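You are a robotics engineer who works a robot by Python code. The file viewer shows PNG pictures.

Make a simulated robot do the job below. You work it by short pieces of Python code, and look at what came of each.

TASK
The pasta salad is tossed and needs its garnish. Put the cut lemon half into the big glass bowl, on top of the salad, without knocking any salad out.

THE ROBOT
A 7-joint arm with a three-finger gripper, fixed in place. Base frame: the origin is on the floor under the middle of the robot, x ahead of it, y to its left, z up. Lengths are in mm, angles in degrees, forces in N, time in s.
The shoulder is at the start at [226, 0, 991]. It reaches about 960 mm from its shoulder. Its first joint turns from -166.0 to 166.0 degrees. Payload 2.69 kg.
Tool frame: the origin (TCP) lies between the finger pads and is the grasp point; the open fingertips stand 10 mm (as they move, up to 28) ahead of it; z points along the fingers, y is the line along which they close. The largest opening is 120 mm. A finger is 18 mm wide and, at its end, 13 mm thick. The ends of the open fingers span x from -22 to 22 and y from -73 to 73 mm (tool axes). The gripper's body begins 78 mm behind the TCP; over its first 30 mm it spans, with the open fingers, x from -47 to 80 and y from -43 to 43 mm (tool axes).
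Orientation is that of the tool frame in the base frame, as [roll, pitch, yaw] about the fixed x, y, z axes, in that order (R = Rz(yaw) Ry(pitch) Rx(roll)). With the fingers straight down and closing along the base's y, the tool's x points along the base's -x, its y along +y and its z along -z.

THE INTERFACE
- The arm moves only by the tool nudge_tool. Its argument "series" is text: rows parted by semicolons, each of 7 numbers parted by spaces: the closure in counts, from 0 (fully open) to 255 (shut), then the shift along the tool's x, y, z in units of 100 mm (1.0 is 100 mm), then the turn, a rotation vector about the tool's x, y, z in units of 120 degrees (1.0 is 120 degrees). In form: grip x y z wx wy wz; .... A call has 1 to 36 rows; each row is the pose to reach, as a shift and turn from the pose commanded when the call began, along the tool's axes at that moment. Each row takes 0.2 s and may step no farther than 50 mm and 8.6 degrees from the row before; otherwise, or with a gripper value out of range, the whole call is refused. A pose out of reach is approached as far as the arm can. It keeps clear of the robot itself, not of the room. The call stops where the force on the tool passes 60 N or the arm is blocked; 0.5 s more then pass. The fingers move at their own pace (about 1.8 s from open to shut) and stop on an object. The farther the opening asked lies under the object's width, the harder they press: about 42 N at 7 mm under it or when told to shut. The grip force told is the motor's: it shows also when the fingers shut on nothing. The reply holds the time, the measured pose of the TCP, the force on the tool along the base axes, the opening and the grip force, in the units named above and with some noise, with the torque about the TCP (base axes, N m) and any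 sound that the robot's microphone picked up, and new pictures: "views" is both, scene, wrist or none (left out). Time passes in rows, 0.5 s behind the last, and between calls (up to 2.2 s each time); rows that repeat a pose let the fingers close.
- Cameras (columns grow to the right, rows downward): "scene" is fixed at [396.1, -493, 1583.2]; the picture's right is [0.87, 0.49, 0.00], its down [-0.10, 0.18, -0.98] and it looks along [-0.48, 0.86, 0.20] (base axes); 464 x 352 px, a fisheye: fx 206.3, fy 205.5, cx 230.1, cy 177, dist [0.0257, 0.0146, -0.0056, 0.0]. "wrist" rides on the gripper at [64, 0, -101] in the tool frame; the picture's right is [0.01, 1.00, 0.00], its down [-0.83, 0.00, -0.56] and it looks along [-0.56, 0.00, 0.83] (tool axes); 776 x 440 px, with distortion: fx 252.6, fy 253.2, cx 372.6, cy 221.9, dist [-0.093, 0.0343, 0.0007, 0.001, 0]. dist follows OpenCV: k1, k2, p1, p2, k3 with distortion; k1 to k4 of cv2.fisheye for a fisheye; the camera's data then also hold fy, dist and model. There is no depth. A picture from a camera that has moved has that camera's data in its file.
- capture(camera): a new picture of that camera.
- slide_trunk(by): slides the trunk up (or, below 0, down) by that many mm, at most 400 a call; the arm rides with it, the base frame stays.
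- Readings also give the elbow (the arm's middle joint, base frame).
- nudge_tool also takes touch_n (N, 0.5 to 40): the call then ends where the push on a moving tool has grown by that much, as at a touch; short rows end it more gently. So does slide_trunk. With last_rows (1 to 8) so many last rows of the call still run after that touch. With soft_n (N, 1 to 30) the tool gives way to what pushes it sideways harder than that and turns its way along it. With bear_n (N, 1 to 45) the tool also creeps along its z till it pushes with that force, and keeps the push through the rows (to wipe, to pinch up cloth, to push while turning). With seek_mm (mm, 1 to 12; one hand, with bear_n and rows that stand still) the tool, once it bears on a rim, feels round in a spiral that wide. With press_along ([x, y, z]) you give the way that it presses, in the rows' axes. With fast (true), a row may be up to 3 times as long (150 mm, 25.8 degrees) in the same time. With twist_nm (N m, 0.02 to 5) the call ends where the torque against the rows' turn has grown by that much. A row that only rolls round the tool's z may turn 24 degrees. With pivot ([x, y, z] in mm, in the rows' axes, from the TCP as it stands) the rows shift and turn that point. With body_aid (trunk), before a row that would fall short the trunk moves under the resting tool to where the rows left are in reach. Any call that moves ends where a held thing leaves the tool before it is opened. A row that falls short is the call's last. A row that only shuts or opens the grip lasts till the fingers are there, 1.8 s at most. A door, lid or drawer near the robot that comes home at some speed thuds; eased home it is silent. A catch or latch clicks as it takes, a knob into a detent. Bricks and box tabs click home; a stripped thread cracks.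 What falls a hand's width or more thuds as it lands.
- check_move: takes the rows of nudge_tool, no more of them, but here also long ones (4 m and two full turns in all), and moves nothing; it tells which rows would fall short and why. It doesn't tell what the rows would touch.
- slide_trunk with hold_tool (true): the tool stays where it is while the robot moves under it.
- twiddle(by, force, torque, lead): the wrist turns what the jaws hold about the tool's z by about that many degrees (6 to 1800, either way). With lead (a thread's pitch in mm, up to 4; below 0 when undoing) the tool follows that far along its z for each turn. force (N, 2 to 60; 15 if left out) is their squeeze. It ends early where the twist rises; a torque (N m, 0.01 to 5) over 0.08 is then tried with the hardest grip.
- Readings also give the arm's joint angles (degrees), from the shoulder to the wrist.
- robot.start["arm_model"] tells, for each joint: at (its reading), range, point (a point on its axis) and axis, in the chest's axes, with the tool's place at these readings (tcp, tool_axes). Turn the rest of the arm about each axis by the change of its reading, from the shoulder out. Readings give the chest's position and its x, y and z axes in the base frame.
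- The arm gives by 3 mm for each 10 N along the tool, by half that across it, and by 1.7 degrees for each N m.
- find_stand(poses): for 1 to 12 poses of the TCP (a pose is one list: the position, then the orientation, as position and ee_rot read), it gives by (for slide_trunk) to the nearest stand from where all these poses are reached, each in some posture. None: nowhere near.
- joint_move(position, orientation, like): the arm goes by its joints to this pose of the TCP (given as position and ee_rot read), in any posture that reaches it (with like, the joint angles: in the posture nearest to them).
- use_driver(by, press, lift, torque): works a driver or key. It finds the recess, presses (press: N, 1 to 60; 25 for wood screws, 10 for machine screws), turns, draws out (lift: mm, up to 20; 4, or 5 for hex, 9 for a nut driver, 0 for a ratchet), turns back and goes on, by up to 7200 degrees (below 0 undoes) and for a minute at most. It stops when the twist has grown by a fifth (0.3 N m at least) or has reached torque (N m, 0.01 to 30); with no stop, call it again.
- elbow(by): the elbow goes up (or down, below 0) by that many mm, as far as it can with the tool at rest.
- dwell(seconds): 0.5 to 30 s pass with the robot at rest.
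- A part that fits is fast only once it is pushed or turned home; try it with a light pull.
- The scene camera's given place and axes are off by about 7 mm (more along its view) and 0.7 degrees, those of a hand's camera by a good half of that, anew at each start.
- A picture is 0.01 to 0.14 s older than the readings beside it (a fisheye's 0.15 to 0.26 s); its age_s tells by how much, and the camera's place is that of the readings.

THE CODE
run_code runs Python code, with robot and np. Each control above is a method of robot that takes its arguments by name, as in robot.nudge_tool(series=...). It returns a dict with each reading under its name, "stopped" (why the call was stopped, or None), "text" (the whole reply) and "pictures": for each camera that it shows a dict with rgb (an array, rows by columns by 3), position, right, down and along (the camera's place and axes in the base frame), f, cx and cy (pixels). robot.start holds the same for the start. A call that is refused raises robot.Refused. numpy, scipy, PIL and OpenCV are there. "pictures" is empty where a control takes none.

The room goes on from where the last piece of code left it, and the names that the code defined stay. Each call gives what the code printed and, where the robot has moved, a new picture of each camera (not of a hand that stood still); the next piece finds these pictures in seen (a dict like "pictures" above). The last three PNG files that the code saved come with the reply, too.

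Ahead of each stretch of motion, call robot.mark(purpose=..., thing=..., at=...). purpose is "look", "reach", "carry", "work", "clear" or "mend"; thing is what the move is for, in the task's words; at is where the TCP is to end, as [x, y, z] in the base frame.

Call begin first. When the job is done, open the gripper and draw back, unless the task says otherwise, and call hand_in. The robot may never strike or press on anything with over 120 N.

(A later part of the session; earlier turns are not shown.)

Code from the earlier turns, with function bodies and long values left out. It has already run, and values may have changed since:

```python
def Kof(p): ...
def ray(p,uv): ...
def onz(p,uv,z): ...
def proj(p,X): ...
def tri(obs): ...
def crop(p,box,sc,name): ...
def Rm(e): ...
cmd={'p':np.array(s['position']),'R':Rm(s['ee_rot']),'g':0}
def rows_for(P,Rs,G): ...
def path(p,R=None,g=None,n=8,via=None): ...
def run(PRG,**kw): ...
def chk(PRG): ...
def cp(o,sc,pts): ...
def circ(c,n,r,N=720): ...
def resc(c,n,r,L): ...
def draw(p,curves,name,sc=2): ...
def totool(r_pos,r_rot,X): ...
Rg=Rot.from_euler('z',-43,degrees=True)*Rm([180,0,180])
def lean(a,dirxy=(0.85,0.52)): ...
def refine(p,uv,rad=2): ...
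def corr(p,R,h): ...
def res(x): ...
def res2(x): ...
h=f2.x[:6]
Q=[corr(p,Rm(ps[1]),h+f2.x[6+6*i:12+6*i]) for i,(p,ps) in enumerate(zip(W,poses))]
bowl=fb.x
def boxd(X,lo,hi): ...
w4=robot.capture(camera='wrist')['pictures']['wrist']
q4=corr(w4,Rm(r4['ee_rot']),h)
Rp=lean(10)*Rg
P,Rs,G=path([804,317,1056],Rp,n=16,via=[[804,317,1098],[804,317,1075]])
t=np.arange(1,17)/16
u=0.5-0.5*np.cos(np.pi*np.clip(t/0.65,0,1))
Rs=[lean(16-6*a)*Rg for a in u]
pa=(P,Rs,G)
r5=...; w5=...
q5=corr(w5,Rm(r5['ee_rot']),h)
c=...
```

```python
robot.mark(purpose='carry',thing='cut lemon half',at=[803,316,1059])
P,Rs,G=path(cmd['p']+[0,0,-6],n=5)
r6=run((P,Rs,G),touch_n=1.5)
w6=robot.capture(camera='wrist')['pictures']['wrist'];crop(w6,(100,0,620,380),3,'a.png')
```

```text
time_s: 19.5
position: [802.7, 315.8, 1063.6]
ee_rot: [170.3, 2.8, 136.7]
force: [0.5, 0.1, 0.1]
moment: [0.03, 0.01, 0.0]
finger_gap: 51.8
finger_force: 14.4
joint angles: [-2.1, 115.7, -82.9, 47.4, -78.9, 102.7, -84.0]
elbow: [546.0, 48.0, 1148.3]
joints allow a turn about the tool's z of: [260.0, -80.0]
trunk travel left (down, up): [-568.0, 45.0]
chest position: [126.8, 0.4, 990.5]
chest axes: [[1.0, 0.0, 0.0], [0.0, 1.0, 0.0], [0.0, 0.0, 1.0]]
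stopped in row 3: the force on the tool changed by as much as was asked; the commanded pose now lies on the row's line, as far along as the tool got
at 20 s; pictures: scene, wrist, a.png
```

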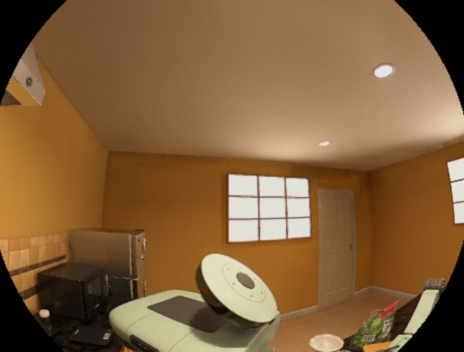

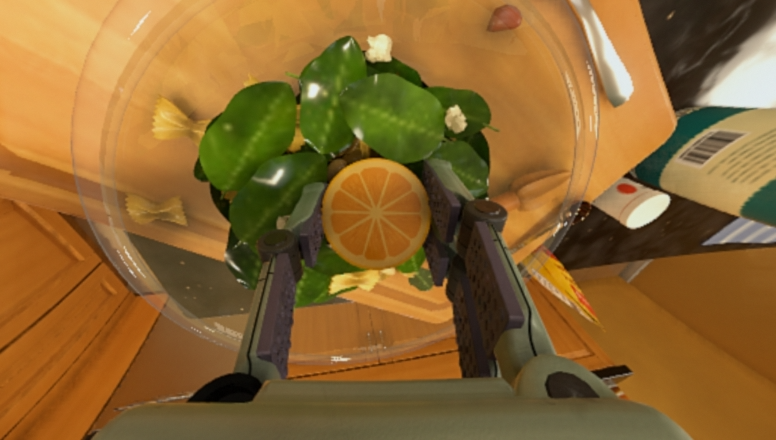

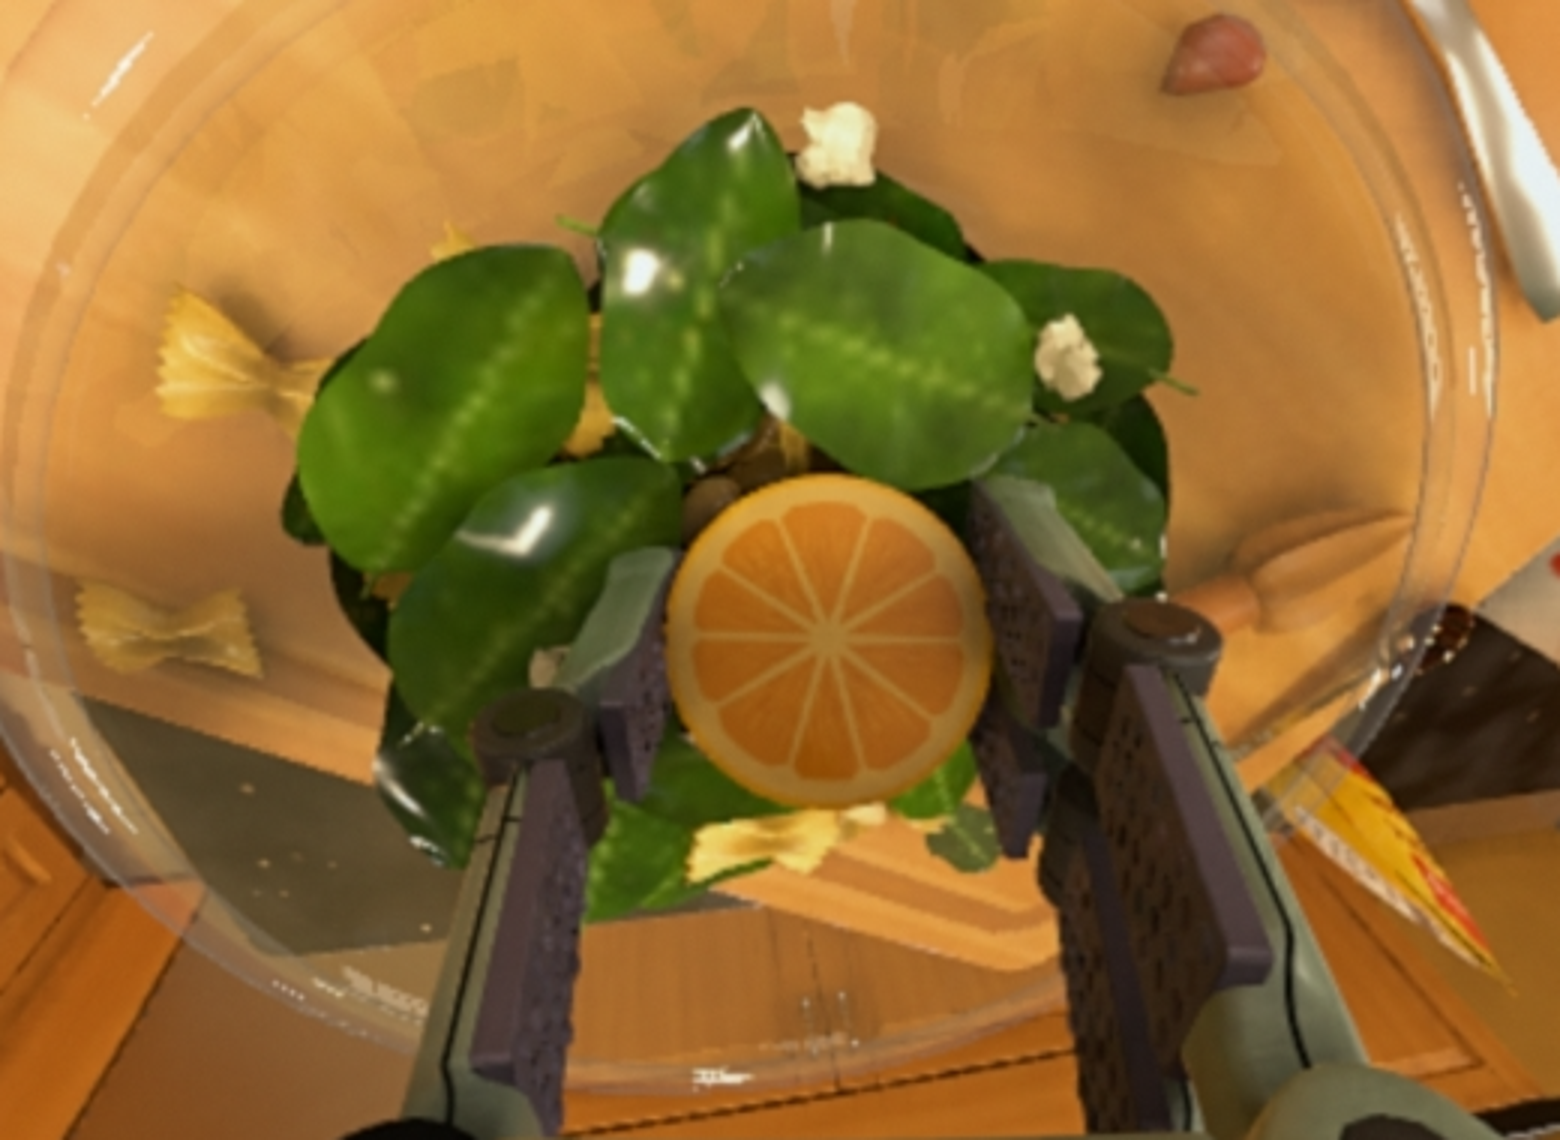

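```python
robot.mark(purpose='clear',thing='cut lemon half',at=[803,316,1064])
r7=run(([cmd['p']]*3,[cmd['R']]*3,[140,126,98]))
w7=robot.capture(camera='wrist')['pictures']['wrist'];crop(w7,(100,0,620,380),3,'a.png')
pa=path([765,290,1165],lean(17)*Rg,g=0,n=10,via=[[795,310,1125]])
pa=(pa[0],pa[1],[98,98,98,95,85,70,50,30,12,0]);chk(pa)
```

```text
time_s: 20.7
position: [802.7, 315.8, 1063.6]
ee_rot: [170.2, 2.8, 136.7]
force: [0.4, -0.7, -0.3]
mean force: [0.12, 0.23, 0.08]
moment: [0.01, -0.02, 0.0]
finger_gap: 73.3
finger_force: 0.0
joint angles: [-2.1, 115.7, -82.9, 47.4, -78.9, 102.7, -84.0]
elbow: [546.0, 48.0, 1148.3]
joints allow a turn about the tool's z of: [260.0, -80.0]
trunk travel left (down, up): [-568.0, 45.0]
chest position: [126.8, 0.4, 990.5]
chest axes: [[1.0, 0.0, 0.0], [0.0, 1.0, 0.0], [0.0, 0.0, 1.0]]
every row is in reach
at 21 s; pictures: scene, wrist, a.png
```

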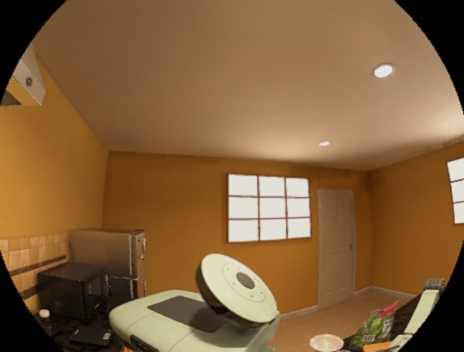

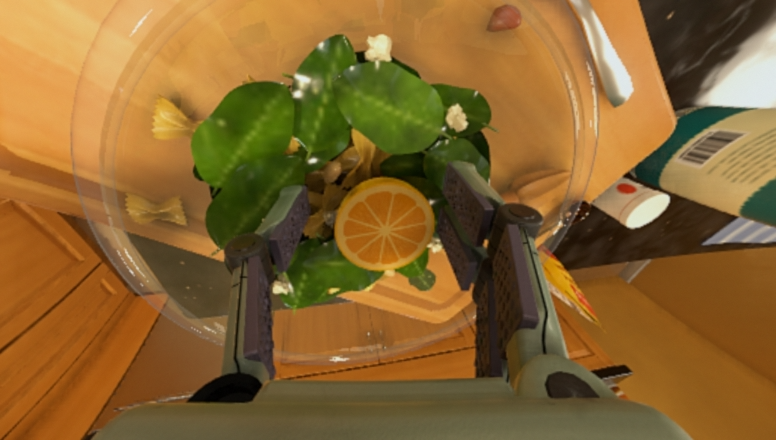

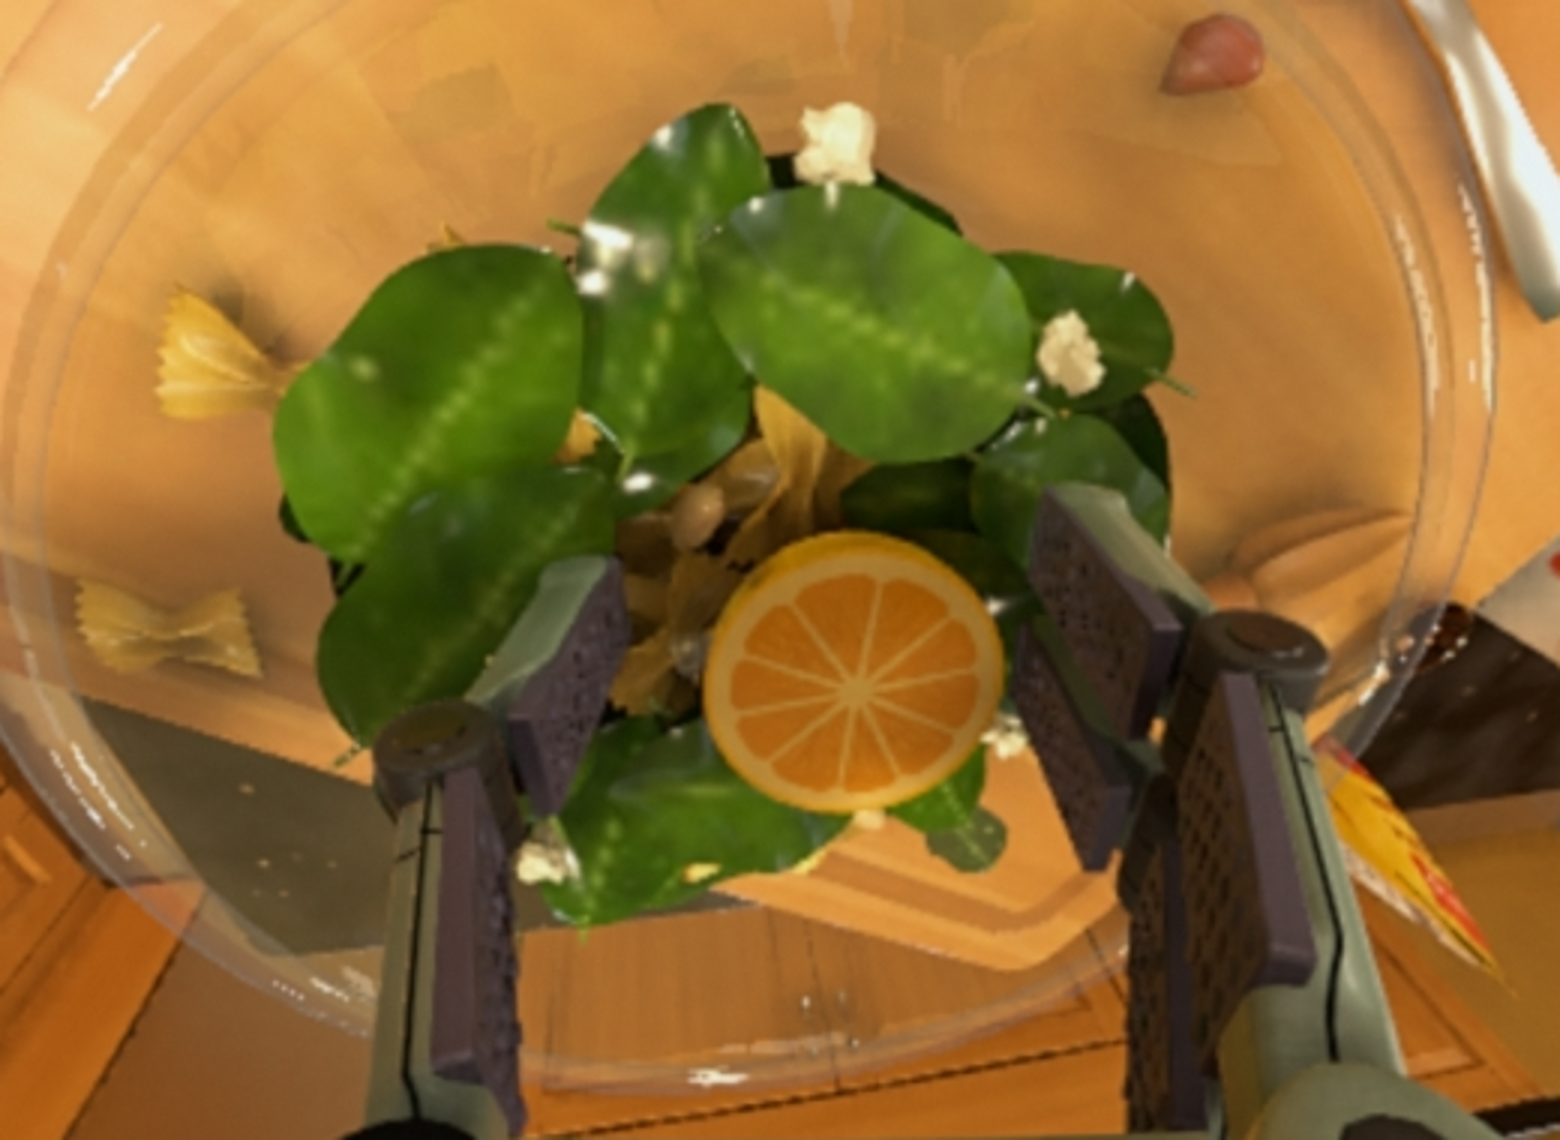

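```python
robot.mark(purpose='clear',thing='cut lemon half',at=[765,290,1165])
r8=run(pa)
robot.dwell(seconds=1.5)
w8=robot.capture(camera='wrist')['pictures']['wrist'];crop(w8,(100,0,620,380),3,'a.png')
```

```text
time_s: 23.1
position: [767.7, 288.3, 1165.8]
ee_rot: [163.9, 4.4, 136.2]
force: [0.3, 0.0, 0.2]
moment: [0.04, 0.01, 0.02]
finger_gap: 119.4
finger_force: 0.0
joint angles: [4.5, 124.2, -76.2, 52.4, -75.7, 104.8, -81.7]
elbow: [520.4, 10.2, 1199.5]
joints allow a turn about the tool's z of: [250.0, -90.0]
trunk travel left (down, up): [-568.0, 45.0]
chest position: [126.8, 0.3, 990.5]
chest axes: [[1.0, 0.0, 0.0], [0.0, 1.0, 0.0001], [0.0, -0.0001, 1.0]]
at 25 s; pictures: scene, wrist, a.png
```

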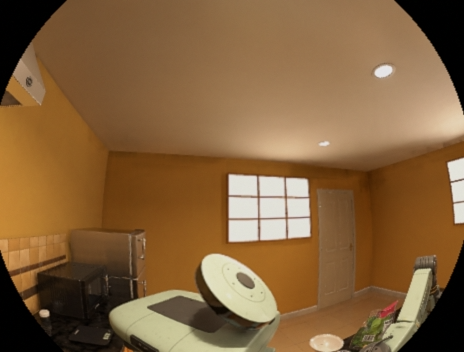

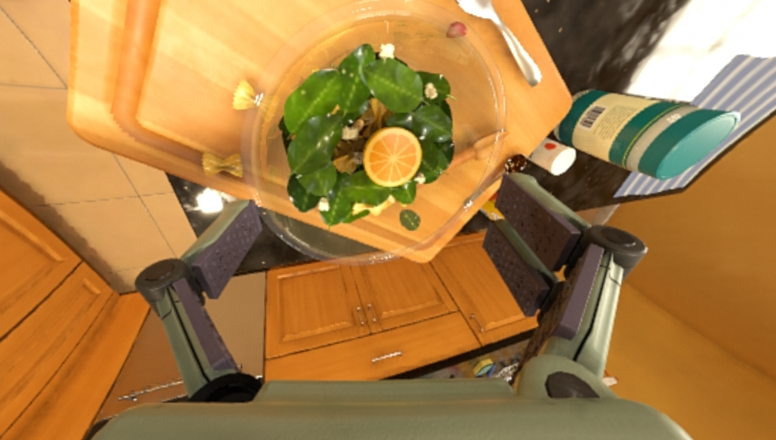

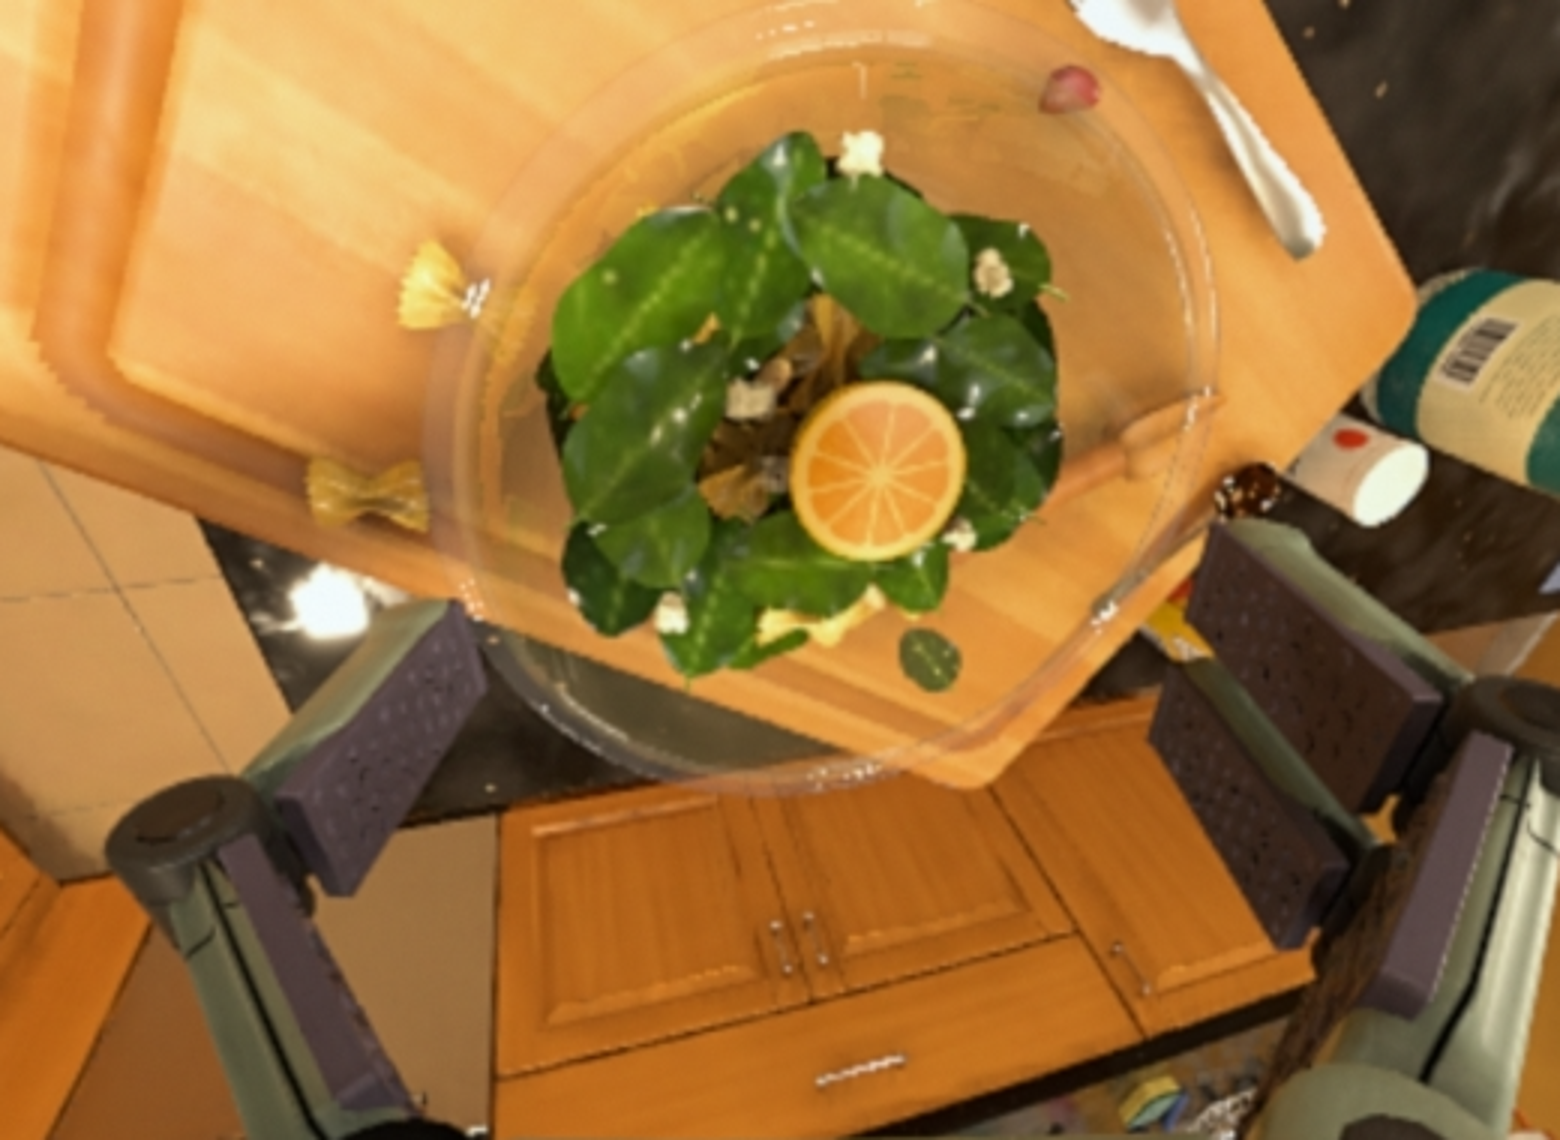

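```python
q7=corr(w7,Rm(r7['ee_rot']),h);q8=corr(w8,Rm(r8['ee_rot']),h)
for n,a,b in [('lemon',(855,690),(880,475)),('crumb',(838,145),(860,153)),('small leaf',(966,840),(930,659)),('red bit',(1215,55),(1070,90)),('farfalle',(170,632),(367,494))]:
    X,e=tri([(q7,cp((100,0),3,a)),(q8,cp((100,0),3,b))]);print(n,X,'from bowl axis',round(np.linalg.norm(X[:2]-bowl[:2])),e,'in early views',proj(Q[0],X),proj(Q[1],X),proj(q4,X))
crop(w4,(400,0,560,60),6,'a.png')
```

```text
lemon [ 815.82  313.8  1058.49] from bowl axis 9 [array([1.1, 0.6]), array([-0.7, -0.4])] in early views [[572.15 344.79]] [[680.57 286.5 ]] [[371.43 155.69]]
crumb [ 757.71  370.15 1025.95] from bowl axis 86 [array([ 0.3, -1.3]), array([-0.2,  0.7])] in early views [[625.45 286.89]] [[785.75 200.54]] [[359.61  -0.06]]
small leaf [960.29 265.15 983.89] from bowl axis 152 [array([0.4, 0.1]), array([-0.3, -0.1])] in early views [[477.37 350.61]] [[515.39 317.07]] [[403.22 231.78]]
red bit [816.51 458.68 956.59] from bowl axis 154 [array([0.4, 0.1]), array([-0.2, -0.2])] in early views [[620.16 276.88]] [[714.12 217.1 ]] [[461.46 -12.96]]
farfalle [719.13 179.21 978.5 ] from bowl axis 158 [array([0. , 0.1]), array([-0., -0.])] in early views [[453.15 234.76]] [[504.47 131.42]] [[154.74 165.84]]
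at 25 s; pictures: a.png
```

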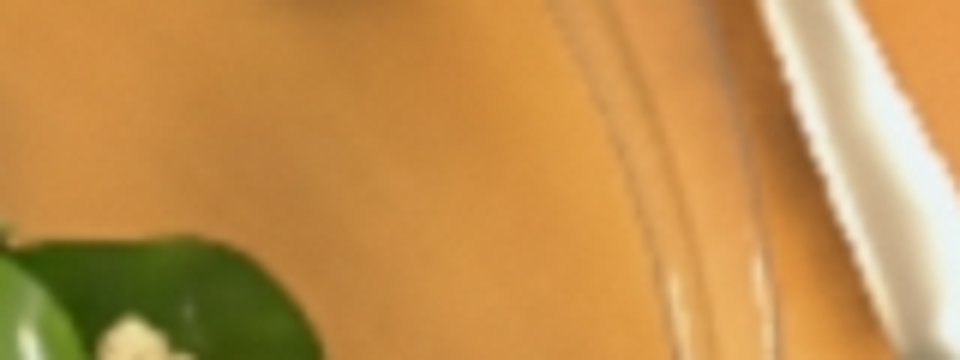

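Request:
hand_in()

```text
Handed in.
```

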